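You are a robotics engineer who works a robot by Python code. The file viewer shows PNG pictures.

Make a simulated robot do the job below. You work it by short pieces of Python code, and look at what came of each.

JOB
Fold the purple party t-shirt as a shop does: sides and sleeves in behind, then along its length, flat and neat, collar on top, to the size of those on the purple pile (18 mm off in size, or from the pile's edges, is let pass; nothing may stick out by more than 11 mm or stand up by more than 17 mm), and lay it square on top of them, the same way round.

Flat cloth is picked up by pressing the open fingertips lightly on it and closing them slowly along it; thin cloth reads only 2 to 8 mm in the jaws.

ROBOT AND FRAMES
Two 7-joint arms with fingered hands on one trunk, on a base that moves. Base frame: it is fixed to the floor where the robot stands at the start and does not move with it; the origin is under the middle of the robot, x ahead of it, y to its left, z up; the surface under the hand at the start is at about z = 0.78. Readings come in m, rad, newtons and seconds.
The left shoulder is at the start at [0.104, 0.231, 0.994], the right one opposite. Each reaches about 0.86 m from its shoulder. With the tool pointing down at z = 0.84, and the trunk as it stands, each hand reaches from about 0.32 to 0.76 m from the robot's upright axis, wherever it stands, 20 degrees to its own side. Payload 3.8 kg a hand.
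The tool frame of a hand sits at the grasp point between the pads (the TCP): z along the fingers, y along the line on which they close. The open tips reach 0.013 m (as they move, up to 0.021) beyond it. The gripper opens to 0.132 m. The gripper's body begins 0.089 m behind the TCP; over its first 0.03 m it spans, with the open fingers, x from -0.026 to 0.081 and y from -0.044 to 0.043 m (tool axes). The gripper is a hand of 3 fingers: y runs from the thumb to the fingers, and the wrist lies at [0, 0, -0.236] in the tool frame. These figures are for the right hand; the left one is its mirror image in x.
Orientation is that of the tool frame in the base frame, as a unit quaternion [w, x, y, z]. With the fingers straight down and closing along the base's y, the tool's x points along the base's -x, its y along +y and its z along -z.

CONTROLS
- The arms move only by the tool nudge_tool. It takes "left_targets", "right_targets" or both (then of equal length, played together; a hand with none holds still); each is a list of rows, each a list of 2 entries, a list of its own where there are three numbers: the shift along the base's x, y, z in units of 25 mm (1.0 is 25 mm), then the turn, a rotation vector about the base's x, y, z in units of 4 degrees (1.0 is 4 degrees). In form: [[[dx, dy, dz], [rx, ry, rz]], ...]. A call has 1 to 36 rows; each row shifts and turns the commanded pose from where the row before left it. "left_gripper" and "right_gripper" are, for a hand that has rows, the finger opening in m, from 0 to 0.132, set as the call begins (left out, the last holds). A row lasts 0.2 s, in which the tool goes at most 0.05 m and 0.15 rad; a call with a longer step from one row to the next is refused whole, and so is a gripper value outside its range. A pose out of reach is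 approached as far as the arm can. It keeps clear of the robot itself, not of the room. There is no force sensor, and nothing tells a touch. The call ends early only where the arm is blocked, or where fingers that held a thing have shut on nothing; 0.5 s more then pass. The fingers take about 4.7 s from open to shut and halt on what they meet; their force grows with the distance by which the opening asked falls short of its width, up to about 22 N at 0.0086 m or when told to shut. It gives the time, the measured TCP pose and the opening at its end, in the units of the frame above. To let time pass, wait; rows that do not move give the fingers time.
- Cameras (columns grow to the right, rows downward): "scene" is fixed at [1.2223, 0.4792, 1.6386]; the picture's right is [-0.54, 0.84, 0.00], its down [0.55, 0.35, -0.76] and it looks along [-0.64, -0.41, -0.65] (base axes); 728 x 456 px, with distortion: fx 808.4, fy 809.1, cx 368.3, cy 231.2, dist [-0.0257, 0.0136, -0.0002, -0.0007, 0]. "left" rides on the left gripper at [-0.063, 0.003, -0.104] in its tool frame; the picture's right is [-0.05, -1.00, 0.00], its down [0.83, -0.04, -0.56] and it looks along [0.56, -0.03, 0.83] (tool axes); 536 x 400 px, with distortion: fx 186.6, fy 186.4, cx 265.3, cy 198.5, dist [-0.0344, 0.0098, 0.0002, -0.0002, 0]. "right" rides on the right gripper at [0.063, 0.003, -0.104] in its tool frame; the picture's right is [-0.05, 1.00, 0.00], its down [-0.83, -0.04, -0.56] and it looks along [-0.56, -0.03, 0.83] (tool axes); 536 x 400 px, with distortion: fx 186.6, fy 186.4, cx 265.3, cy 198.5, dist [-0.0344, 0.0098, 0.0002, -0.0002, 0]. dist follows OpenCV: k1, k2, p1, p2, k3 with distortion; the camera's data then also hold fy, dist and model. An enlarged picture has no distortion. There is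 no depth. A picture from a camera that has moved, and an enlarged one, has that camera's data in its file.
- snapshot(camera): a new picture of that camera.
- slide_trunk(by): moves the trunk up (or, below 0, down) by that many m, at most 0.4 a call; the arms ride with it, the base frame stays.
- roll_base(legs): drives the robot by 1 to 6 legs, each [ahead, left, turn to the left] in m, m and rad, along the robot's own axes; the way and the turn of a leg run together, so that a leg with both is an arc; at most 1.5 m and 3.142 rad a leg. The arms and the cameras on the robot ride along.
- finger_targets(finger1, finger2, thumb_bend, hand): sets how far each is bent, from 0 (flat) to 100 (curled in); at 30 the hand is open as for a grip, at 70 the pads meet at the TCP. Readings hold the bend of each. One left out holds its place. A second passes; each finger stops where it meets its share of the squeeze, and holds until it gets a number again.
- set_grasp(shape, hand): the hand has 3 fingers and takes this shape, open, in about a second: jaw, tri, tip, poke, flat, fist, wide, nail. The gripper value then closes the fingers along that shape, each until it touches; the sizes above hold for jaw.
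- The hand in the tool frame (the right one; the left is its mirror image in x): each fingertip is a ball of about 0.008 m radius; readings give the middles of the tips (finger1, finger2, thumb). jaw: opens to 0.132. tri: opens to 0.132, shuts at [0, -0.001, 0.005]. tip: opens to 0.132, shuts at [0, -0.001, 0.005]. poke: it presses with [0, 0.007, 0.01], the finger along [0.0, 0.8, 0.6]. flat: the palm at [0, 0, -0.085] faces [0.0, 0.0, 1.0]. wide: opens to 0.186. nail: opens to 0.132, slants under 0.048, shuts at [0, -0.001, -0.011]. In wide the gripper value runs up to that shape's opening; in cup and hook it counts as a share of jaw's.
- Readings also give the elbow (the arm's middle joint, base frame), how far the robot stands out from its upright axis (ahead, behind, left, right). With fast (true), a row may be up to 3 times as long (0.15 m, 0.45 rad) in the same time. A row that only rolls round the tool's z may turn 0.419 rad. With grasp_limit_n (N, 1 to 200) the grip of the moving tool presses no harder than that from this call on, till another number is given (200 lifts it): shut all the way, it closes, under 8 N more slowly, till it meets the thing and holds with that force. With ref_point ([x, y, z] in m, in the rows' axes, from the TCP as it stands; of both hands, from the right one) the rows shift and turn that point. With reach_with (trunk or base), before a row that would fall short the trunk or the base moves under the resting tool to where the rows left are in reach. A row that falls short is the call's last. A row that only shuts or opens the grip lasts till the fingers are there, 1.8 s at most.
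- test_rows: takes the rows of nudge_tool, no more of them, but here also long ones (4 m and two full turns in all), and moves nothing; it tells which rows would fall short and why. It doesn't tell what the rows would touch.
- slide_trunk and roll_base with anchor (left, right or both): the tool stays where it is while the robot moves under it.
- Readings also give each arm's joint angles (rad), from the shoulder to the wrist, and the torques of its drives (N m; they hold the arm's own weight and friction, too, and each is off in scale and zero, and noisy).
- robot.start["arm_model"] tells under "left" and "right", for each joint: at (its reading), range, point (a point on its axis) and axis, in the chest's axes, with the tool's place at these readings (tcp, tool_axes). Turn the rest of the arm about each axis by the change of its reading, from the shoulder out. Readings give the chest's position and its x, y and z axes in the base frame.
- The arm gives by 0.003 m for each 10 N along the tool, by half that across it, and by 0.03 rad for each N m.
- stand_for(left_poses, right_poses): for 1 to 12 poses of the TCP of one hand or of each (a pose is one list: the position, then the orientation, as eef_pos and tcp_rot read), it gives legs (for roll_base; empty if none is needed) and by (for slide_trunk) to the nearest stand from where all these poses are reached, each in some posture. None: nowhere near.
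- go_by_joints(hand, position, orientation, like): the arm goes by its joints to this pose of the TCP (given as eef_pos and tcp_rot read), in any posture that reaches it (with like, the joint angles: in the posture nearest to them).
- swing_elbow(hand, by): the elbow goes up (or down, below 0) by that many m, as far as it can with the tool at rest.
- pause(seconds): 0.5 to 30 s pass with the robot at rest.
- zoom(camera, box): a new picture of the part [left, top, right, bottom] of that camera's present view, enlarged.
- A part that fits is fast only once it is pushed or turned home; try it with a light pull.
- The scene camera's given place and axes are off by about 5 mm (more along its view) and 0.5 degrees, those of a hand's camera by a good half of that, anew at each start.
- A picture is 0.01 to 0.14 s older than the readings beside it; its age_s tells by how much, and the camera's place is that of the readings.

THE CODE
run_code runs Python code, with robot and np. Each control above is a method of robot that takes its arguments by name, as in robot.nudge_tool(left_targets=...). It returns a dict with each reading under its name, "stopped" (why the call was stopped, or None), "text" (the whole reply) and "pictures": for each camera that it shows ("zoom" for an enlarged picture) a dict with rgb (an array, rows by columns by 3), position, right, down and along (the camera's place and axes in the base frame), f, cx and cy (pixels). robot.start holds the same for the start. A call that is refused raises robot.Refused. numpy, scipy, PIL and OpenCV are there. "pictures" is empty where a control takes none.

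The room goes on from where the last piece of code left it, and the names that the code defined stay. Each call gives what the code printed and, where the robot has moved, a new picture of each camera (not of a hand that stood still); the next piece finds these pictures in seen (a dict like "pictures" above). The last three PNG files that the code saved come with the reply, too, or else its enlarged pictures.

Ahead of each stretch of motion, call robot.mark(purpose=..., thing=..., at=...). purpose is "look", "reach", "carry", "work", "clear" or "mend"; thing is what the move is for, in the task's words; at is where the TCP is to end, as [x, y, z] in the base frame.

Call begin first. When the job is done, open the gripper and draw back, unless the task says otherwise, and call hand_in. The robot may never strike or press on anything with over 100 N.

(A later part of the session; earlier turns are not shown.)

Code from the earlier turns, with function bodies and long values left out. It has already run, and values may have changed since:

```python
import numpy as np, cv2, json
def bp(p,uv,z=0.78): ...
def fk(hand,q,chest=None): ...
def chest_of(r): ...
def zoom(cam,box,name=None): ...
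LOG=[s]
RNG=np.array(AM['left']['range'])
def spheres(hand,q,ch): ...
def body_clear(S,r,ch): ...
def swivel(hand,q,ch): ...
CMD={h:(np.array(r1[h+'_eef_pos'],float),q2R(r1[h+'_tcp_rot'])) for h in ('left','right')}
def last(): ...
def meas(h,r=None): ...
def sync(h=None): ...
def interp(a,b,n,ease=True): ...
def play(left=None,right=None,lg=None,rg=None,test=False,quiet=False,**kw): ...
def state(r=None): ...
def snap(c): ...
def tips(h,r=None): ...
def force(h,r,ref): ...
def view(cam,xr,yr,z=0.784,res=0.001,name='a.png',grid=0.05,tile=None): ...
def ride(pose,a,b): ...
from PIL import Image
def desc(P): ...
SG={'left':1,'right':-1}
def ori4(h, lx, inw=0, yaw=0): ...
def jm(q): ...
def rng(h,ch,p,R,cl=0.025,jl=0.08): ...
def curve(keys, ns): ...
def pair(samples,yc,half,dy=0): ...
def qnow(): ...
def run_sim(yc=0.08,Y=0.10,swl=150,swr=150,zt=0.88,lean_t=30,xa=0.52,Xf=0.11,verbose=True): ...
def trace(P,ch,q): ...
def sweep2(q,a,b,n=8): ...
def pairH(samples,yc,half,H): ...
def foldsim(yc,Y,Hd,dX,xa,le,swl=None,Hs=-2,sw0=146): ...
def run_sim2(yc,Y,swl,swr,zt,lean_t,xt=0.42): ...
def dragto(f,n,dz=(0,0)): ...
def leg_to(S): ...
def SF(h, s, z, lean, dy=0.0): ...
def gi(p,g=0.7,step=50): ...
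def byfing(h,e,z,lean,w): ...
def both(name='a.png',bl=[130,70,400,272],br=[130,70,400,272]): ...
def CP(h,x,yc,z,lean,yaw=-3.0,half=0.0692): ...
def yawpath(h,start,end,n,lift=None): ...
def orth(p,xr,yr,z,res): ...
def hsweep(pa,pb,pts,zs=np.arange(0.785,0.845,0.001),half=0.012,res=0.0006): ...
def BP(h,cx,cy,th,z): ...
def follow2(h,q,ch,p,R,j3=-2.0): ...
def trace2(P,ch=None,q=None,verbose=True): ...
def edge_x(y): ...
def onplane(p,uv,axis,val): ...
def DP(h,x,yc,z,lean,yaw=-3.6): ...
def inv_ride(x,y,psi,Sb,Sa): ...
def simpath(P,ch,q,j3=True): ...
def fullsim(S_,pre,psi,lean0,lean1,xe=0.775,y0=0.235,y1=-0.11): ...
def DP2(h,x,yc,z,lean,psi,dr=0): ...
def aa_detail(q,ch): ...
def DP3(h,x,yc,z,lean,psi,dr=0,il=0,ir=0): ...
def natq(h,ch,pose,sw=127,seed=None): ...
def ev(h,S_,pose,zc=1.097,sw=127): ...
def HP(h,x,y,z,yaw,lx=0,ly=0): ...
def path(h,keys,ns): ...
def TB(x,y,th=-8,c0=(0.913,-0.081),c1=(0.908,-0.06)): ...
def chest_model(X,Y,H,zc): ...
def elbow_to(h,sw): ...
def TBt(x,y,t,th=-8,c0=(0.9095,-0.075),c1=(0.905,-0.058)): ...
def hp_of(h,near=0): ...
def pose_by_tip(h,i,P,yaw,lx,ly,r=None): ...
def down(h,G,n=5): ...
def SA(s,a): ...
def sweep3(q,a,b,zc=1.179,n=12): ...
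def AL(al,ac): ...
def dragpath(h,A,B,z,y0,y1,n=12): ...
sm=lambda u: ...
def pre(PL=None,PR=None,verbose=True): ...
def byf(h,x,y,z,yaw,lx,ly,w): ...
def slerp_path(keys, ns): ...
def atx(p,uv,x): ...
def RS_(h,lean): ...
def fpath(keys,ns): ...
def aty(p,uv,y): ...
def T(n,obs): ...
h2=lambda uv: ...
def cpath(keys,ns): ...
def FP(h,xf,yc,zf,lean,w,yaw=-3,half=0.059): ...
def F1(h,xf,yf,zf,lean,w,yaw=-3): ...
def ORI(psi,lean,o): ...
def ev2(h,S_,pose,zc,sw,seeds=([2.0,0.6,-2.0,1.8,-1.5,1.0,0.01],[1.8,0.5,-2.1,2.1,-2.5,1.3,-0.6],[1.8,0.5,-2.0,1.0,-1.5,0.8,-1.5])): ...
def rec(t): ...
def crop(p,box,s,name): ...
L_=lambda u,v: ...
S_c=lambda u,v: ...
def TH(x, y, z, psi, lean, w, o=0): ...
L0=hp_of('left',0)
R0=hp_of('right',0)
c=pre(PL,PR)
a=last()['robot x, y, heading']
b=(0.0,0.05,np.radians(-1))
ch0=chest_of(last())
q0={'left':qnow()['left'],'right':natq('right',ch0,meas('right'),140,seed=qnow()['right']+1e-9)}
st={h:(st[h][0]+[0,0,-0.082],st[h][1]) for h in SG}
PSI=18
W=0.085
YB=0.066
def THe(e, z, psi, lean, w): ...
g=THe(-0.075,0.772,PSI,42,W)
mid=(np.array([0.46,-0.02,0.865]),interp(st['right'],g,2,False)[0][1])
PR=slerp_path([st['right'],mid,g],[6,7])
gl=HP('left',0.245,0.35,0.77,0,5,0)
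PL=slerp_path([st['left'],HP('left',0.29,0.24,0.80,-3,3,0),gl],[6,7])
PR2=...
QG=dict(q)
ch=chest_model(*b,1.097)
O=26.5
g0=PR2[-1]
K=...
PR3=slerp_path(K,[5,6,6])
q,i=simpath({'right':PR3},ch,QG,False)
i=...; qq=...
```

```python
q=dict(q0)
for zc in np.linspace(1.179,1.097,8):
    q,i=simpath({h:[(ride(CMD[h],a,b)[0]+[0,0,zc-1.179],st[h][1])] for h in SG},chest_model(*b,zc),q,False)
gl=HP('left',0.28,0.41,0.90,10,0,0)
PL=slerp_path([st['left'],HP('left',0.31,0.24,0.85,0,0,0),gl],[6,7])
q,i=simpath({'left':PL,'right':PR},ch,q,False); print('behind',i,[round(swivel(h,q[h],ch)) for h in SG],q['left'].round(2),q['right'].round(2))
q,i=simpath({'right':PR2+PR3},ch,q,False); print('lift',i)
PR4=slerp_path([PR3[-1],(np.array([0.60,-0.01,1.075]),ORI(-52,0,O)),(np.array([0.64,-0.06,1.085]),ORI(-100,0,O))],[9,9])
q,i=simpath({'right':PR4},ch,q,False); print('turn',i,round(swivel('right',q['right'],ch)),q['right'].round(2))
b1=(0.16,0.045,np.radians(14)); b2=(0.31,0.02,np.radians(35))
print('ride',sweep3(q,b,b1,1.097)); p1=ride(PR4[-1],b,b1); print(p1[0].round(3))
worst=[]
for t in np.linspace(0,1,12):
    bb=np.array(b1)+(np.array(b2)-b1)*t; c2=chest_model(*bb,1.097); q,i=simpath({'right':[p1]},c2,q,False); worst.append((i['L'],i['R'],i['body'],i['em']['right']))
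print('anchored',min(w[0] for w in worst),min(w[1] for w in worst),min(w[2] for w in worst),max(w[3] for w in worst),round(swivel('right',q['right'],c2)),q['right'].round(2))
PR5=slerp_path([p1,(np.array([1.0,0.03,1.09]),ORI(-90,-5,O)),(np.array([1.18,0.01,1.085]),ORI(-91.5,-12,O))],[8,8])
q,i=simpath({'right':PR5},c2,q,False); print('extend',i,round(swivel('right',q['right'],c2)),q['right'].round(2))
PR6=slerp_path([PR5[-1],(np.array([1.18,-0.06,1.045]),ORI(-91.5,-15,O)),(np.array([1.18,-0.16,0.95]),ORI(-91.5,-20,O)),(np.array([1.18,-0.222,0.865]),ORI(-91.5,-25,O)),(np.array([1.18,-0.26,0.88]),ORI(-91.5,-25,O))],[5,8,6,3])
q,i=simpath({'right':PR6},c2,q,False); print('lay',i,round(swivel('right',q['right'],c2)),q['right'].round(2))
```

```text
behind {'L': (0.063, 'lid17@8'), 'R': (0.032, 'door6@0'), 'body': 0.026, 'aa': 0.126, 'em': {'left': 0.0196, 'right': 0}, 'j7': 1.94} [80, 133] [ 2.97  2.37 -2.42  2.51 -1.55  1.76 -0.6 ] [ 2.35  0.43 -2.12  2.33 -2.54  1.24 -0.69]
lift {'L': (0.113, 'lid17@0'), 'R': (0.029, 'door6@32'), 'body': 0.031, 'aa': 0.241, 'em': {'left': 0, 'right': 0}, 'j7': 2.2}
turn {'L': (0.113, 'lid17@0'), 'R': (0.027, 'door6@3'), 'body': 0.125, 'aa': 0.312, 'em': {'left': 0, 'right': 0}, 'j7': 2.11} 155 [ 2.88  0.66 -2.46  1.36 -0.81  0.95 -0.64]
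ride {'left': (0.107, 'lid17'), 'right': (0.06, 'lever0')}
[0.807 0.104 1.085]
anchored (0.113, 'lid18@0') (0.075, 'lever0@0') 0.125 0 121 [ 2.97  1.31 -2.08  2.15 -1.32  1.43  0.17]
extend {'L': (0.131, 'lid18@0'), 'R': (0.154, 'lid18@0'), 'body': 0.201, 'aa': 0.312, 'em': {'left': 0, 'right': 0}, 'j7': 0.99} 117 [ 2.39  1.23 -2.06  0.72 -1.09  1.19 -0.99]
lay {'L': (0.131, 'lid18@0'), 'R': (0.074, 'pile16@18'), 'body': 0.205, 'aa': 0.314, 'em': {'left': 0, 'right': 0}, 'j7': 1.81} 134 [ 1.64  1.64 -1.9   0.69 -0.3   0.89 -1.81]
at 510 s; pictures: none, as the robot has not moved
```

```python
qa=dict(q0)
for zc in np.linspace(1.179,1.097,8):
    qa,i=simpath({h:[(ride(CMD[h],a,b)[0]+[0,0,zc-1.179],st[h][1])] for h in SG},chest_model(*b,zc),qa,False)
print(fk('left',qa['left'],ch)[2][1])
res=[]
for x in (0.26,0.31,0.35):
  for y in (0.24,0.30,0.36):
    for z in (0.66,0.72,0.78,1.0):
      for lx in (0,-15):
        gl=HP('left',x,y,z,0,lx,0); PL=slerp_path([st['left'],gl],[10])
        q,i=simpath({'left':PL},ch,qa,False)
        if i['em']['left']>0.001: continue
        s1=sweep3(q,b,b1,1.097,6)['left']; s2=sweep3(q,b1,b2,1.097,6)['left']
        mg=np.minimum(q['left']-RNG[:,0],RNG[:,1]-q['left']).min()
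        res.append((min(i['L'][0],s1[0],s2[0]),x,y,z,lx,round(mg,2),i['body'],s1,s2,q['left'].round(2)))
for r_ in sorted(res,key=lambda t:-t[0])[:14]: print(r_)
```

```text
[0.08290523 0.28178679 1.11089671]
(0.056, 0.26, 0.36, 0.66, 0, np.float64(0.12), 0.069, (0.057, 'case17'), (0.056, 'case17'), array([ 1.83,  1.43, -2.44,  2.39, -2.5 ,  0.75,  0.16]))
(0.04, 0.26, 0.36, 0.78, -15, np.float64(0.08), 0.074, (0.04, 'case17'), (0.04, 'case17'), array([ 2.16,  1.69, -2.28,  2.44, -1.58,  1.07, -0.52]))
(0.033, 0.26, 0.36, 0.66, -15, np.float64(0.18), 0.075, (0.033, 'case17'), (0.033, 'case17'), array([ 1.89,  1.35, -2.39,  2.22, -1.83,  0.71, -0.34]))
(0.033, 0.26, 0.36, 0.72, -15, np.float64(0.17), 0.074, (0.033, 'case17'), (0.033, 'case17'), array([ 2.03,  1.52, -2.36,  2.34, -1.72,  0.87, -0.44]))
(0.033, 0.31, 0.36, 1.0, -15, np.float64(0.26), 0.077, (0.033, 'lid17'), (0.051, 'lid16'), array([ 2.55,  1.82, -1.85,  2.25, -0.98,  1.73, -0.65]))
(0.025, 0.35, 0.36, 1.0, 0, np.float64(0.21), 0.075, (0.025, 'lid17'), (0.041, 'lid18'), array([ 2.61,  1.87, -1.86,  2.31, -1.16,  1.61, -0.64]))
(0.024, 0.26, 0.3, 0.66, 0, np.float64(0.08), 0.068, (0.038, 'case17'), (0.024, 'case17'), array([ 1.81,  1.22, -2.34,  2.43, -2.49,  0.87,  0.38]))
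(0.021, 0.26, 0.3, 1.0, -15, np.float64(0.0), 0.071, (0.021, 'lid17'), (0.021, 'lid17'), array([ 2.97,  1.71, -2.22,  2.44, -0.87,  1.55, -0.45]))
(0.012, 0.26, 0.3, 0.78, -15, np.float64(0.04), 0.072, (0.02, 'lid17'), (0.012, 'lid17'), array([ 2.14,  1.47, -2.2 ,  2.48, -1.58,  1.  , -0.27]))
(0.01, 0.31, 0.36, 0.66, 0, np.float64(0.18), 0.074, (0.01, 'case17'), (0.01, 'case17'), array([ 1.89,  1.39, -2.39,  2.27, -2.27,  0.69, -0.01]))
(0.01, 0.31, 0.36, 0.72, 0, np.float64(0.12), 0.073, (0.01, 'case17'), (0.01, 'case17'), array([ 2.06,  1.55, -2.39,  2.39, -2.08,  0.8 , -0.2 ]))
(0.007, 0.31, 0.36, 0.78, -15, np.float64(0.24), 0.079, (0.007, 'case17'), (0.007, 'case17'), array([ 2.15,  1.6 , -2.21,  2.27, -1.45,  1.07, -0.62]))
(0.004, 0.26, 0.3, 0.66, -15, np.float64(0.26), 0.074, (0.015, 'case17'), (0.004, 'case17'), array([ 1.87,  1.18, -2.3 ,  2.25, -1.87,  0.74, -0.11]))
(0.004, 0.26, 0.3, 0.72, -15, np.float64(0.13), 0.073, (0.015, 'case17'), (0.004, 'case17'), array([ 2.  ,  1.32, -2.27,  2.38, -1.75,  0.86, -0.18]))
at 510 s; pictures: none, as the robot has not moved
```

```python
res=[]
for x in (0.24,0.28,0.32):
  for y in (0.42,0.48):
    for z in (0.76,0.84,0.92,1.0):
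      for lx,ly in ((-15,0),(-10,15),(0,20)):
        gl=HP('left',x,y,z,0,lx,ly); PL=slerp_path([st['left'],gl],[12])
        q,i=simpath({'left':PL},ch,qa,False)
        if i['em']['left']>0.001: continue
        s1=sweep3(q,b,b1,1.097,6)['left']; s2=sweep3(q,b1,b2,1.097,6)['left']
        mg=np.minimum(q['left']-RNG[:,0],RNG[:,1]-q['left']).min()
        res.append((min(i['L'][0],s1[0],s2[0]),x,y,z,lx,ly,round(float(mg),2),i['body'],s1,s2,q['left'].round(2)))
for r_ in sorted([t for t in res if t[6]>0.08],key=lambda t:-t[0])[:12]: print(r_)
```

```text
(0.08, 0.28, 0.42, 1.0, -15, 0, 0.13, 0.074, (0.095, 'lid17'), (0.118, 'lid17'), array([ 2.47,  2.05, -1.75,  2.27, -1.04,  1.87, -0.8 ]))
(0.073, 0.28, 0.42, 0.84, -15, 0, 0.18, 0.075, (0.081, 'lid17'), (0.082, 'case17'), array([ 2.41,  1.97, -2.3 ,  2.34, -1.42,  1.38, -0.84]))
(0.058, 0.32, 0.48, 0.84, -10, 15, 0.24, 0.076, (0.075, 'lid17'), (0.076, 'case17'), array([ 2.37,  1.89, -2.28,  2.28, -1.64,  1.45, -0.77]))
(0.058, 0.32, 0.48, 0.92, -10, 15, 0.23, 0.076, (0.083, 'lid17'), (0.112, 'lid13'), array([ 2.51,  1.99, -2.11,  2.28, -1.49,  1.73, -0.84]))
(0.053, 0.28, 0.48, 0.76, -15, 0, 0.21, 0.077, (0.053, 'case17'), (0.053, 'case17'), array([ 2.15,  1.91, -2.36,  2.15, -1.52,  1.11, -1.02]))
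(0.053, 0.28, 0.48, 0.76, -10, 15, 0.1, 0.073, (0.053, 'case17'), (0.053, 'case17'), array([ 2.22,  1.81, -2.47,  2.32, -1.87,  1.18, -0.61]))
(0.053, 0.32, 0.48, 0.84, -15, 0, 0.38, 0.079, (0.073, 'case17'), (0.073, 'case17'), array([ 2.28,  1.96, -2.18,  2.1 , -1.37,  1.4 , -1.08]))
(0.053, 0.32, 0.48, 0.92, -15, 0, 0.33, 0.079, (0.097, 'lid17'), (0.13, 'case18'), array([ 2.42,  2.04, -2.03,  2.1 , -1.28,  1.68, -1.07]))
(0.053, 0.32, 0.48, 1.0, -15, 0, 0.15, 0.078, (0.107, 'lid17'), (0.157, 'lid18'), array([ 1.85,  2.03, -1.24,  2.03, -1.09,  1.85, -1.08]))
(0.049, 0.32, 0.42, 1.0, -15, 0, 0.17, 0.077, (0.062, 'lid17'), (0.101, 'lid18'), array([ 2.54,  1.94, -1.88,  2.14, -1.07,  1.83, -0.85]))
(0.048, 0.32, 0.42, 0.84, -15, 0, 0.3, 0.078, (0.05, 'lid17'), (0.061, 'case18'), array([ 2.27,  1.84, -2.16,  2.21, -1.35,  1.34, -0.87]))
(0.048, 0.32, 0.42, 0.92, -15, 0, 0.3, 0.078, (0.055, 'lid17'), (0.091, 'lid18'), array([ 2.42,  1.93, -2.02,  2.21, -1.22,  1.6 , -0.87]))
at 510 s; pictures: none, as the robot has not moved
```

```python
robot.mark(purpose='reach',thing='folded purple t-shirt (fold end)',at=[0.44,0.066,0.785])
r=robot.swing_elbow(hand='right',by=elbow_to('right',141)); LOG.append(r); sync(); state()
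a=last()['robot x, y, heading']; b=(0.003,0.056,np.radians(-0.5)); sw=sweep3(qnow(),a,b); print(sw)
assert min(sw['left'][0],sw['right'][0])>0.03
r=robot.roll_base(legs=[leg_to(b)]); LOG.append(r); sync(); print(r['stopped'],r['robot x, y, heading']); state()
assert r['stopped'] is None
r=robot.slide_trunk(by=-0.082); LOG.append(r); sync(); print(r['stopped'],r['chest position'],r['left_eef_pos'],r['right_eef_pos']); state()
```

```text
right elbow by 0.069 [ 2.12  0.75 -2.24  1.64 -1.22  0.73 -2.27]
left sw 125 (0.096, 'lidhandle8') body 0.098 err mm [0. 0. 0.] deg [0. 0. 0.]
right sw 141 (0.079, 'door4') body 0.159 err mm [0. 0. 0.] deg [0. 0. 0.]
arm-arm 0.128
{'left': (0.1, 'lidhandle8'), 'right': (0.054, 'door6')}
None [0.0089, 0.0544, -0.011]
left sw 125 (0.154, 'lid9') body 0.098 err mm [0. 0. 0.] deg [0. 0. 0.]
right sw 141 (0.058, 'door6') body 0.159 err mm [0. 0. 0.] deg [0. 0. 0.]
arm-arm 0.128
None [0.0405, 0.0578, 1.0952] [0.3088, 0.0982, 0.8037] [0.536, -0.0845, 0.8365]
left sw 91 (0.021, 'lid6') body 0.062 err mm [0. 0. 0.] deg [0. 0. 0.]
right sw 106 (-0.027, 'door6') body 0.192 err mm [0. 0. 0.] deg [0. 0. 0.]
arm-arm 0.131
at 515 s; pictures: scene, right, left
```

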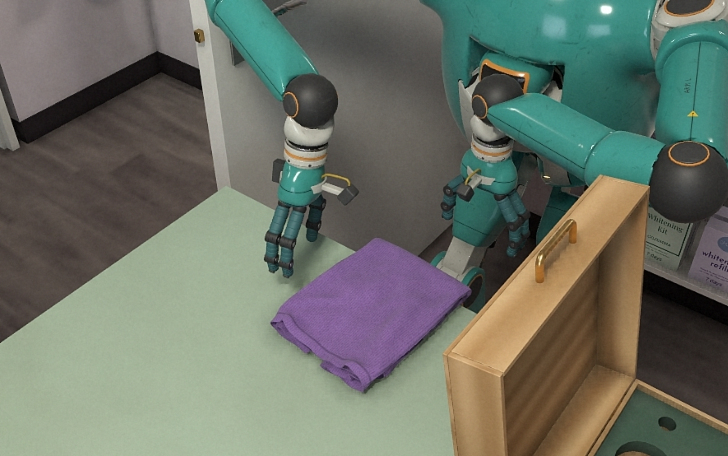

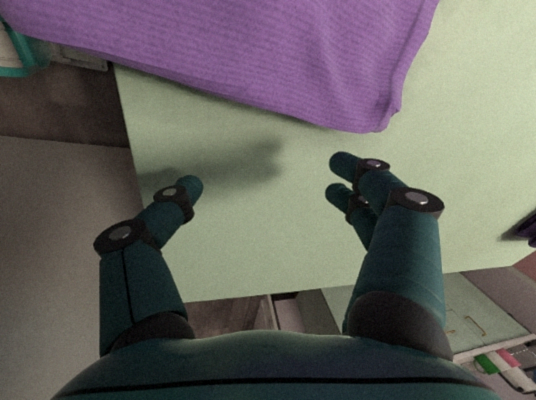

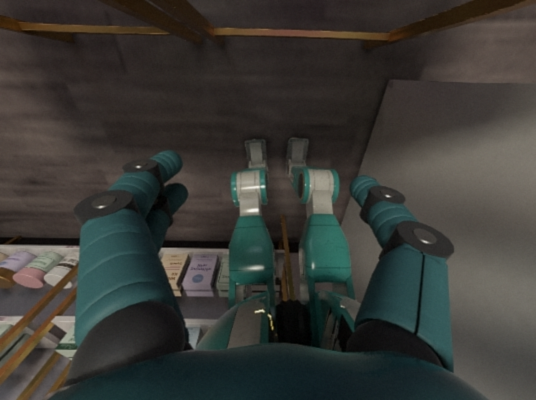

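```python
ss=snap('scene'); s0=LOG[0]['pictures']['scene']
A=np.hstack([s0['rgb'][0:200,150:350],ss['rgb'][0:200,150:350]]); Image.fromarray(A).resize((1200,600),Image.LANCZOS).save('a.png')
r=last(); print(r['right_elbow'],r['right_joint angles'],r['right_joint torques'],r['stands out'])
for r in LOG:
    if r['t']>425: print(r['t'],r['right_elbow'],r['robot x, y, heading'],r['stands out'],r['right_joint torques'][:4],r['stopped'])
```

```text
[0.361, -0.3431, 1.1479] [1.977, 1.065, -1.592, 1.876, -1.695, 1.225, -2.047] [15.31, 4.5, 6.4, -0.45, -0.29, -0.1, 0.03] [0.6, 0.28, 0.4, 0.47]
425.2 [0.5739, -0.35, 1.1991] [0.215, 0.0066, 0.12] [0.61, 0.28, 0.31, 0.48] [16.45, 5.44, 6.19, -1.15] None
429.2 [0.5878, -0.3071, 1.2009] [0.215, 0.0066, 0.12] [0.63, 0.28, 0.3, 0.44] [17.64, 5.16, 5.69, -0.73] None
430.8 [0.5839, -0.2831, 1.2717] [0.215, 0.0066, 0.12] [0.6, 0.28, 0.31, 0.41] [17.68, 4.48, 5.56, -1.73] None
434.1 [0.5851, -0.283, 1.272] [0.215, 0.0066, 0.12] [0.6, 0.28, 0.3, 0.41] [17.56, 4.51, 5.48, -1.74] None
435.2 [0.5781, -0.252, 1.3091] [0.215, 0.0066, 0.12] [0.6, 0.28, 0.3, 0.38] [17.33, 5.19, 4.85, -2.53] None
437.4 [0.3411, -0.253, 1.3091] [0.0188, 0.0563, -0.022] [0.6, 0.28, 0.3, 0.38] [18.42, 5.22, 4.18, -2.17] None
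440.9 [0.361, -0.2519, 1.1608] [0.0185, 0.0563, -0.022] [0.46, 0.28, 0.36, 0.38] [13.08, 3.32, 4.07, 1.85] None
442.2 [0.361, -0.2519, 1.1608] [0.0185, 0.0563, -0.022] [0.46, 0.28, 0.3, 0.38] [14.17, 4.44, 4.34, 2.7] None
443.4 [0.3679, -0.1771, 1.2261] [0.0186, 0.0563, -0.022] [0.46, 0.28, 0.3, 0.31] [13.93, 4.98, 3.77, 1.82] None
446.4 [0.366, -0.199, 1.151] [0.0186, 0.0563, -0.022] [0.55, 0.28, 0.31, 0.32] [15.38, 4.98, 4.18, 1.26] None
448.7 [0.3631, -0.184, 1.1311] [0.0186, 0.0563, -0.022] [0.46, 0.28, 0.31, 0.31] [12.67, 3.19, 3.2, 1.74] None
449.9 [0.3631, -0.184, 1.1311] [0.0186, 0.0563, -0.022] [0.47, 0.28, 0.31, 0.31] [13.54, 4.13, 3.02, 2.28] None
451.2 [0.3631, -0.184, 1.1311] [0.0186, 0.0563, -0.022] [0.46, 0.28, 0.31, 0.31] [13.5, 3.72, 3.33, 1.55] None
453.8 [0.361, -0.186, 1.1231] [0.0186, 0.0563, -0.022] [0.52, 0.28, 0.31, 0.31] [13.44, 3.93, 3.73, 1.1] None
456.5 [0.3689, -0.1941, 1.179] [0.0186, 0.0563, -0.022] [0.49, 0.28, 0.3, 0.32] [14.02, 3.36, 3.83, 1.53] None
457.8 [0.369, -0.1941, 1.178] [0.0186, 0.0563, -0.022] [0.48, 0.28, 0.31, 0.32] [14.19, 4.29, 3.61, 1.69] None
459.1 [0.369, -0.1941, 1.178] [0.0186, 0.0563, -0.022] [0.47, 0.28, 0.31, 0.32] [14.27, 3.95, 3.45, 1.58] None
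461.3 [0.3679, -0.2079, 1.2058] [0.0186, 0.0563, -0.022] [0.45, 0.28, 0.3, 0.33] [14.43, 4.08, 3.94, 0.89] None
464.1 [0.3679, -0.2048, 1.1961] [0.0186, 0.0563, -0.022] [0.43, 0.28, 0.3, 0.33] [14.66, 4.49, 3.84, 2.18] None
467.9 [0.3031, -0.2759, 1.371] [0.0186, 0.0563, -0.022] [0.38, 0.28, 0.36, 0.4] [13.12, 3.46, 3.94, -0.47] None
470.2 [0.456, -0.2819, 1.3709] [0.1693, 0.0458, -0.018] [0.38, 0.28, 0.36, 0.4] [12.02, 2.9, 4.42, -0.99] None
472.7 [0.4989, -0.2749, 1.2769] [0.1695, 0.0458, -0.018] [0.53, 0.28, 0.35, 0.39] [16.79, 4.49, 5.34, -2.03] None
476.1 [0.52, -0.217, 1.1769] [0.1695, 0.0457, -0.018] [0.63, 0.28, 0.31, 0.34] [19.79, 5.94, 3.99, -1.22] None
484.7 [0.5143, -0.235, 1.2471] [0.1695, 0.0457, -0.018] [0.65, 0.28, 0.31, 0.36] [19.15, 6.24, 5.33, -2.46] None
487.4 [0.495, -0.304, 1.2529] [0.1695, 0.0457, -0.018] [0.64, 0.28, 0.31, 0.43] [18.91, 5.75, 5.49, -1.67] None
489.7 [0.495, -0.304, 1.2529] [0.1695, 0.0457, -0.018] [0.65, 0.28, 0.31, 0.43] [18.27, 5.65, 5.66, -1.7] None
492.1 [0.495, -0.304, 1.2529] [0.1695, 0.0457, -0.018] [0.64, 0.28, 0.31, 0.43] [18.34, 5.33, 5.72, -1.56] None
496.0 [0.491, -0.313, 1.2581] [0.1695, 0.0457, -0.018] [0.63, 0.28, 0.31, 0.44] [16.95, 5.08, 5.85, -1.65] None
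498.0 [0.49, -0.3129, 1.2578] [0.1695, 0.0457, -0.018] [0.63, 0.28, 0.3, 0.44] [17.56, 4.78, 6.14, -1.48] None
501.0 [0.4909, -0.3129, 1.2578] [0.1695, 0.0457, -0.018] [0.63, 0.28, 0.3, 0.44] [17.59, 5.24, 6.24, -1.74] None
510.3 [0.4861, -0.3199, 1.263] [0.1695, 0.0458, -0.018] [0.6, 0.28, 0.36, 0.44] [16.76, 4.34, 5.64, -0.73] None
511.6 [0.4829, -0.264, 1.3309] [0.1695, 0.0457, -0.018] [0.6, 0.28, 0.36, 0.38] [16.76, 4.83, 4.5, -2.75] None
513.6 [0.32, -0.251, 1.331] [0.0089, 0.0544, -0.011] [0.6, 0.28, 0.36, 0.38] [17.74, 4.44, 4.32, -2.22] None
515.2 [0.361, -0.3431, 1.1479] [0.0086, 0.0544, -0.011] [0.6, 0.28, 0.4, 0.47] [15.31, 4.5, 6.4, -0.45] None
at 515 s; pictures: a.png
```

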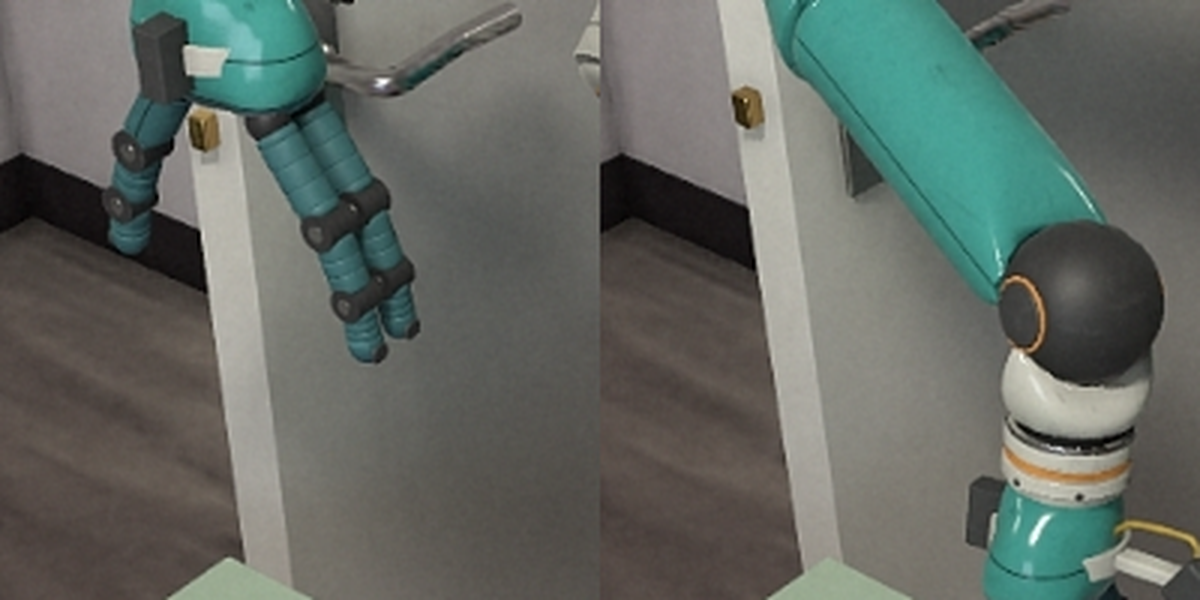

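```python
for n,p,uv in (('start',s0,(218,44)),('now',ss,(199.3,35.7))):
    print(n,atx(p,uv,0.345), atx(p,(231,40) if n=='start' else (210,25),0.342))
robot.mark(purpose='mend',thing='right elbow clear of the door',at=list(CMD['right'][0]))
r=robot.swing_elbow(hand='right',by=elbow_to('right',148)); LOG.append(r); print(r['stopped'],r['right_elbow'],r['stands out'])
r=robot.swing_elbow(hand='left',by=elbow_to('left',125)); LOG.append(r); sync(); state(); print(r['left_elbow'],r['stands out'])
ss2=snap('scene'); A=np.hstack([s0['rgb'][0:200,150:350],ss2['rgb'][0:200,150:350]]); Image.fromarray(A).resize((1200,600),Image.LANCZOS).save('a.png')
```

```text
start [ 0.345  -0.3815  1.0036] [ 0.342  -0.3543  1.0171]
now [ 0.345  -0.4216  1.0073] [ 0.342  -0.3967  1.0321]
right elbow by 0.135 [ 2.58  0.8  -2.45  1.86 -1.25  0.61 -2.12]
None [0.352, -0.2389, 1.2821] [0.6, 0.28, 0.4, 0.36]
left elbow by 0.147 [ 2.33  0.69 -1.96  2.32 -1.63  0.92  0.39]
left sw 126 (0.085, 'lid7') body 0.062 err mm [0. 0. 0.] deg [0. 0. 0.]
right sw 148 (0.07, 'door6') body 0.156 err mm [0. 0. 0.] deg [0. 0. 0.]
arm-arm 0.128
[0.39, 0.3201, 1.224] [0.6, 0.28, 0.34, 0.37]
at 519 s; pictures: scene, a.png
```

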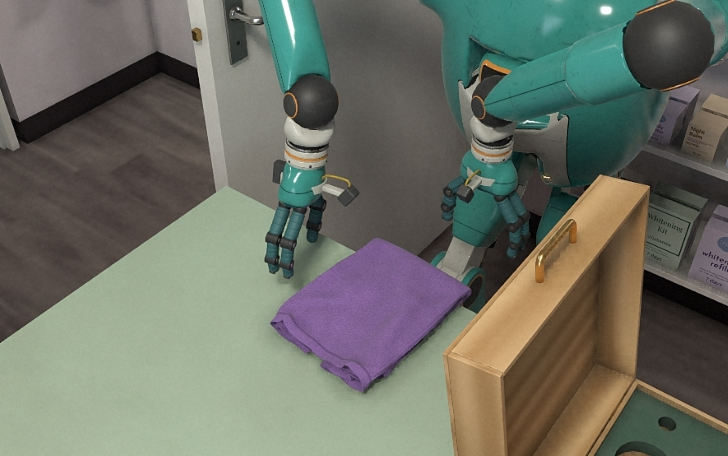

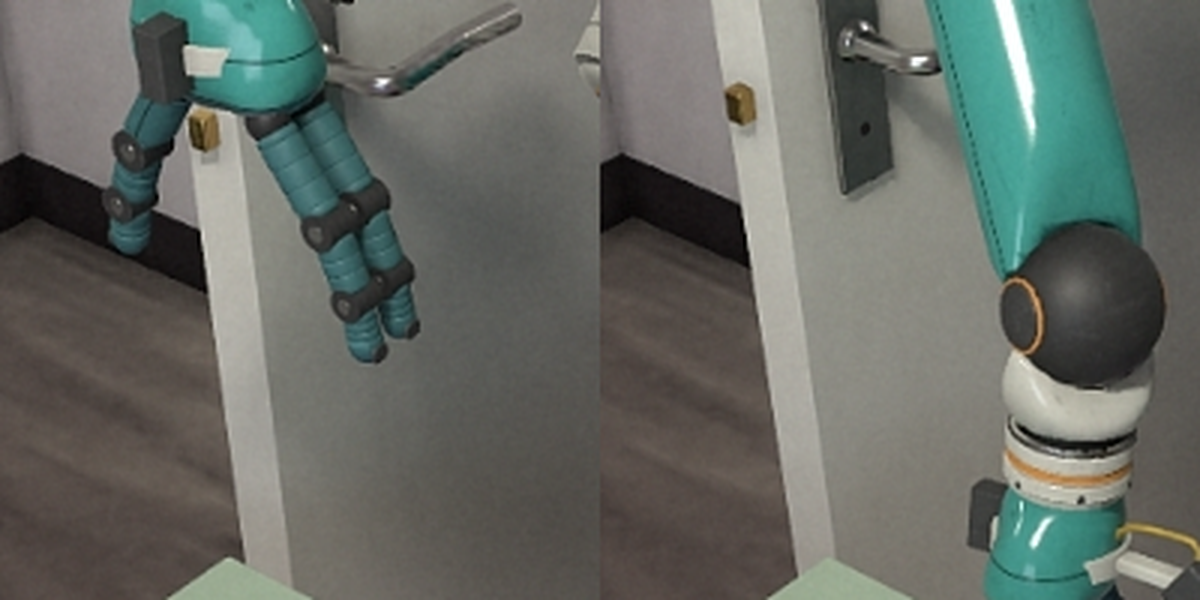

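```python
DOOR0=zoom('scene',[170,10,250,70]); 
g=THe(-0.066,0.768,PSI,42,W); s=CMD['right']
mid=(np.array([0.46,-0.02,0.868]),interp(s,g,2,False)[0][1])
PR=slerp_path([s,mid,g],[6,8])
gl=HP('left',0.295,0.43,0.84,0,-15,0)
PL=slerp_path([CMD['left'],gl],[14])
c=pre(PL,PR)
if c['ok'] and c['clr']>0.03 and c['body']>0.015 and c['aa']>0.03:
    robot.mark(purpose='reach',thing='folded purple t-shirt (fold end)',at=list(g[0]))
    r=play(PL,PR,quiet=True); state(); print(tips('right'),r['right_elbow'],r['left_elbow'])
    Image.fromarray(gi(snap('right'))).resize((1072,800),Image.LANCZOS).save('a.png')
    ps=zoom('scene',[300,170,500,340],'c.png')
```

```text
step [0.024 0.046] every row is in reach 
  {'L': (0.069, 'lid17@10'), 'R': (0.071, 'lever0@13'), 'body': 0.029, 'aa': 0.126, 'em': {'left': 0, 'right': 0}, 'j7': 1.97} [111, 142] 
  [ 2.51  1.94 -2.39  2.3  -1.41  1.38 -0.85] [ 2.45  0.38 -2.22  2.35 -2.57  1.18 -0.56]
left sw 111 (0.077, 'lid17') body 0.224 err mm [-0.3 -0.4  0.3] deg [ 0.1  0.1 -0. ]
right sw 125 (0.067, 'lever0') body 0.029 err mm [ 0.2 -0.4  0.3] deg [0.4 0.1 0.1]
arm-arm 0.236
[[0.45197872 0.08970594 0.83528425]
 [0.45966802 0.0668739  0.83384096]
 [0.38260139 0.05528987 0.76818454]] [0.402, -0.1661, 1.1761] [0.1389, 0.6021, 1.1808]
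at 522 s; pictures: scene, right, left, a.png, c.png
```

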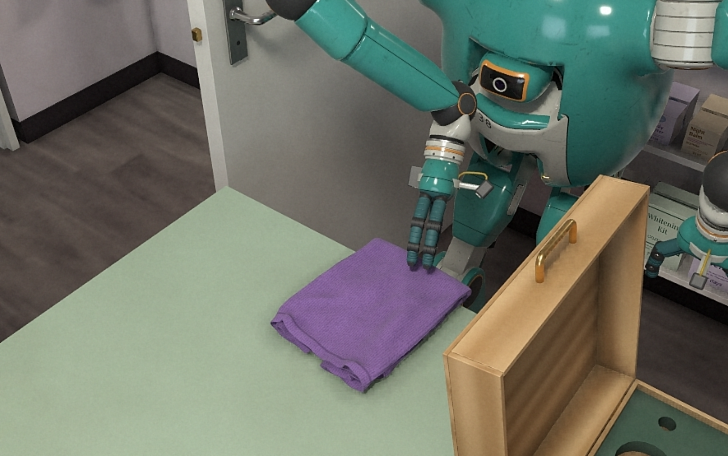

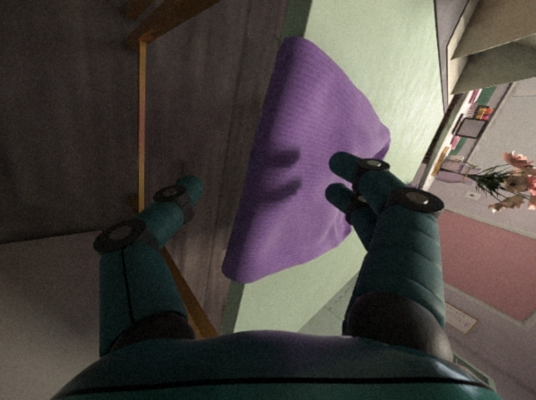

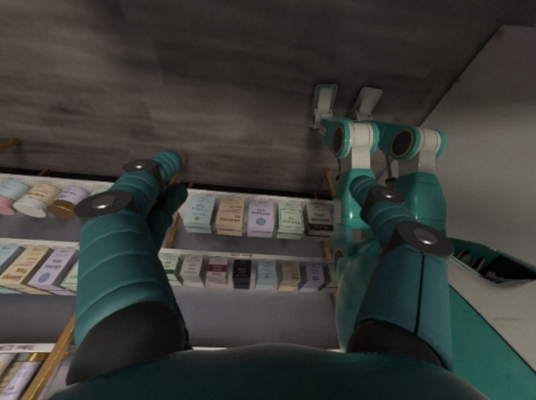

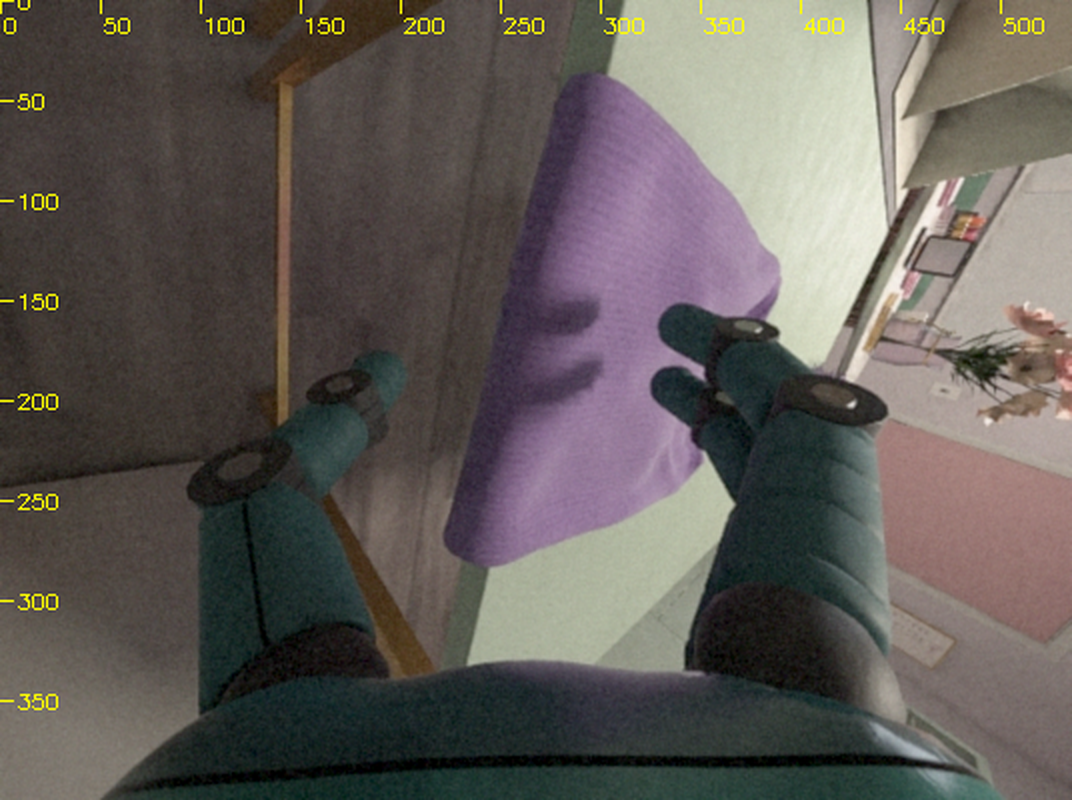

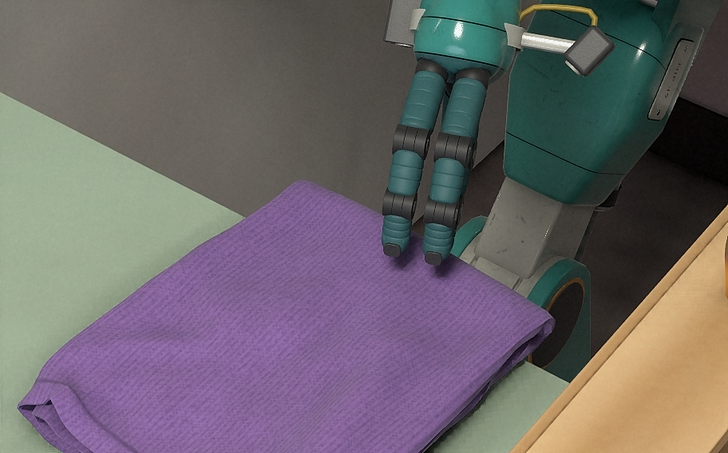

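```python
sr=snap('right'); sr2=dict(sr); sr2['position']=np.array(sr['position'])-[0,0.0105,0]; print(sr['position'])
T('+y corner',[(sr2,(288,39)),(ps,(553,325))]); T('-y corner',[(sr2,(230,276)),(ps,(297,183))])
print('edge in own frame',bp(sr,[(311,5),(236,325)],0.7815).round(4))
# lower silhouette of the fold, in the vertical plane through the thumb
for uv in [(247,175),(244,190),(252,150),(260,110)]:
    print(uv,[ (atx(sr,uv,x)).round(3) for x in (0.41,0.415,0.42)])
```

```text
[0.3325 0.1047 0.8861]
+y corner [0.4296 0.1469 0.788 ] [0.0011, 0.0011] e -0.0246
-y corner [ 0.4104 -0.0313  0.7906] [0.0024, 0.0024] e -0.0326
edge in own frame [[ 0.4519  0.1845  0.7815]
 [ 0.436  -0.1147  0.7815]]
(247, 175) [array([0.41 , 0.073, 0.793]), array([0.415, 0.071, 0.787]), array([0.42 , 0.068, 0.781])]
(244, 190) [array([0.41 , 0.062, 0.792]), array([0.415, 0.059, 0.786]), array([0.42 , 0.056, 0.78 ])]
(252, 150) [array([0.41 , 0.089, 0.794]), array([0.415, 0.088, 0.788]), array([0.42 , 0.087, 0.782])]
(260, 110) [array([0.41 , 0.113, 0.796]), array([0.415, 0.113, 0.79 ]), array([0.42 , 0.114, 0.784])]
at 522 s; pictures: none, as the robot has not moved
```

```python
def THe(e,z,psi,lean,w):
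    d=e+0.012; return TH(0.4457+e,YB+d*np.tan(np.radians(psi))*0.6,z,psi,lean,w)
t0=tips('right')[2]; print(t0)
PR=[THe(*k) for k in curve([(t0[0]-0.4457,t0[2],PSI,42,W),(-0.045,0.752,PSI,44,W),(-0.013,0.750,PSI,45,W),(-0.0125,0.756,PSI,45,W)],[3,4,1])]
c=pre(None,PR)
assert c['ok'] and c['body']>0.015
r=play(None,PR,quiet=True)
PR=[THe(*k) for k in curve([(-0.0125,0.756,PSI,45,W),(-0.0125,0.765,PSI,45,0.062),(-0.0125,0.771,PSI,45,0.040),(-0.0125,0.771,PSI,45,0.040)],[4,4,1])]
c=pre(None,PR)
assert c['ok'] and c['body']>0.015
r=play(None,PR,rg=0.04,quiet=True); state(); print(tips('right'),r['right_opening'])
p=zoom('right',[150,60,400,300]); im=np.clip((p['rgb']/255.*1.2)**0.7*255,0,255).astype(np.uint8); Image.fromarray(im).resize((1072,792),Image.LANCZOS).save('a.png')
ps=zoom('scene',[340,200,500,330],'c.png')
```

```text
[0.38260139 0.05528987 0.76818454]
step [0.01  0.014] every row is in reach 
  {'L': (0.077, 'lid17@0'), 'R': (0.05, 'table16@6'), 'body': 0.033, 'aa': 0.238, 'em': {'left': 0, 'right': 0}, 'j7': 0.85} [111, 127] 
  [ 2.29  1.94 -2.15  2.31 -1.39  1.38 -0.85] [ 2.22  0.53 -2.08  2.21 -2.63  1.24 -0.85]
step [0.003 0.   ] every row is in reach 
  {'L': (0.077, 'lid17@0'), 'R': (0.057, 'table16@0'), 'body': 0.058, 'aa': 0.254, 'em': {'left': 0, 'right': 0}, 'j7': 0.85} [111, 127] 
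  [ 2.29  1.93 -2.16  2.31 -1.4   1.37 -0.84] [ 2.21  0.52 -2.09  2.26 -2.65  1.28 -0.82]
left sw 111 (0.077, 'lid17') body 0.224 err mm [-0.4 -0.3  0.3] deg [ 0.2  0.1 -0. ]
right sw 127 (0.062, 'table16') body 0.059 err mm [0.8 0.1 0.3] deg [0.3 0.4 0.1]
arm-arm 0.255
[[0.46567871 0.08942782 0.80704054]
 [0.47265022 0.06604216 0.80610303]
 [0.43675976 0.06798703 0.77607351]] 0.0321
at 527 s; pictures: scene, right, a.png, c.png
```

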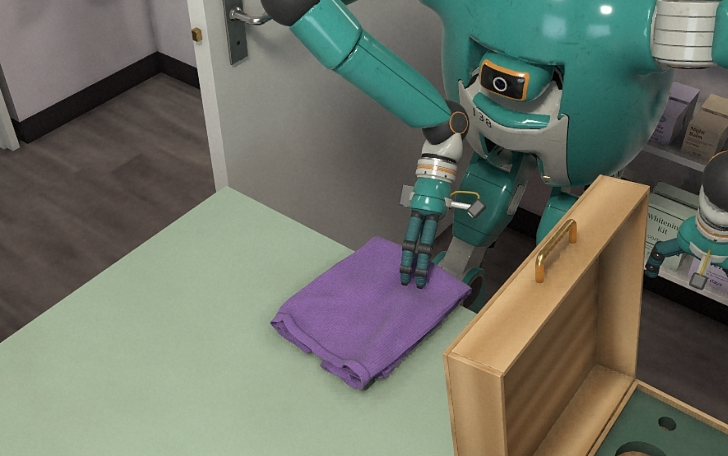

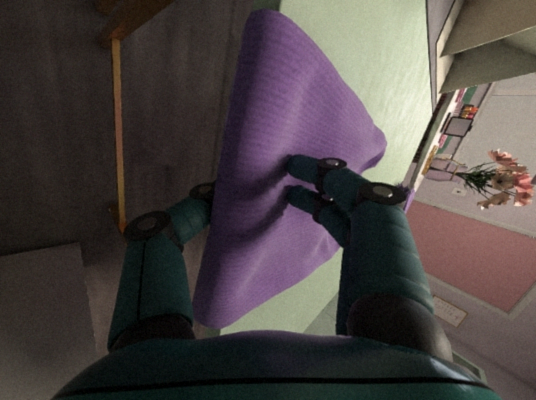

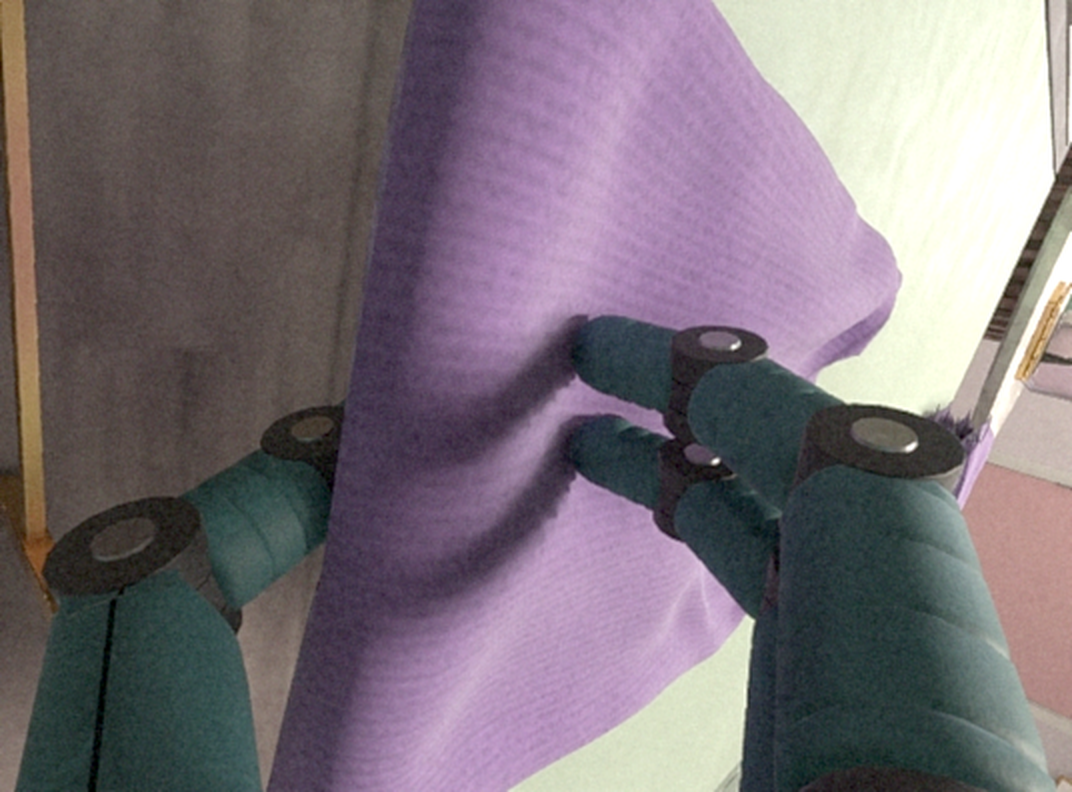

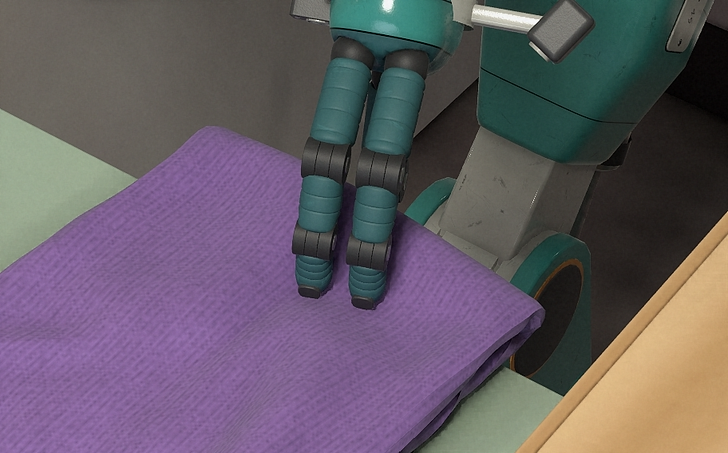

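```python
PR=[THe(*k) for k in curve([(-0.0097,0.774,PSI,45,0.032),(-0.009,0.783,PSI,45,0.016),(-0.009,0.790,PSI,45,0.0),(-0.009,0.790,PSI,45,0.0)],[3,3,4])]
print(np.round(PR[0][0]-CMD['right'][0],4))
c=pre(None,PR)
assert c['ok'] and c['body']>0.015
ref=last()
r=play(None,PR,rg=0.0,quiet=True,grasp_limit_n=15); state(); print(tips('right'),r['right_opening'],r['right_bend'],force('right',r,ref))
p=zoom('right',[150,10,420,330]); im=np.clip((p['rgb']/255.*1.2)**0.7*255,0,255).astype(np.uint8); Image.fromarray(im).resize((1072,792),Image.LANCZOS).save('a.png')
ps=zoom('scene',[250,210,500,400],'c.png')
o=view('scene',(0.36,0.76),(-0.12,0.23),z=0.795,res=0.0005,name='b.png')
```

```text
[-0.0013 -0.0008  0.0015]
step [0.002 0.   ] every row is in reach 
  {'L': (0.077, 'lid17@0'), 'R': (0.064, 'table16@0'), 'body': 0.048, 'aa': 0.25, 'em': {'left': 0, 'right': 0}, 'j7': 0.82} [111, 126] 
  [ 2.28  1.93 -2.16  2.31 -1.4   1.37 -0.84] [ 2.22  0.52 -2.08  2.3  -2.65  1.31 -0.81]
left sw 111 (0.077, 'lid17') body 0.224 err mm [-0.5 -0.3  0.3] deg [ 0.2  0.1 -0. ]
right sw 126 (0.068, 'lever0') body 0.049 err mm [0.6 0.1 0.3] deg [0.5 0.4 0.1]
arm-arm 0.251
[[0.44793113 0.08305487 0.8043877 ]
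 [0.45406822 0.05971733 0.80316894]
 [0.43457793 0.06640975 0.7911827 ]] 0.0097 [69.0, 70.0, 67.0] [1.14303076 0.35576788 0.3335142 ]
at 531 s; pictures: scene, right, a.png, c.png, b.png
```

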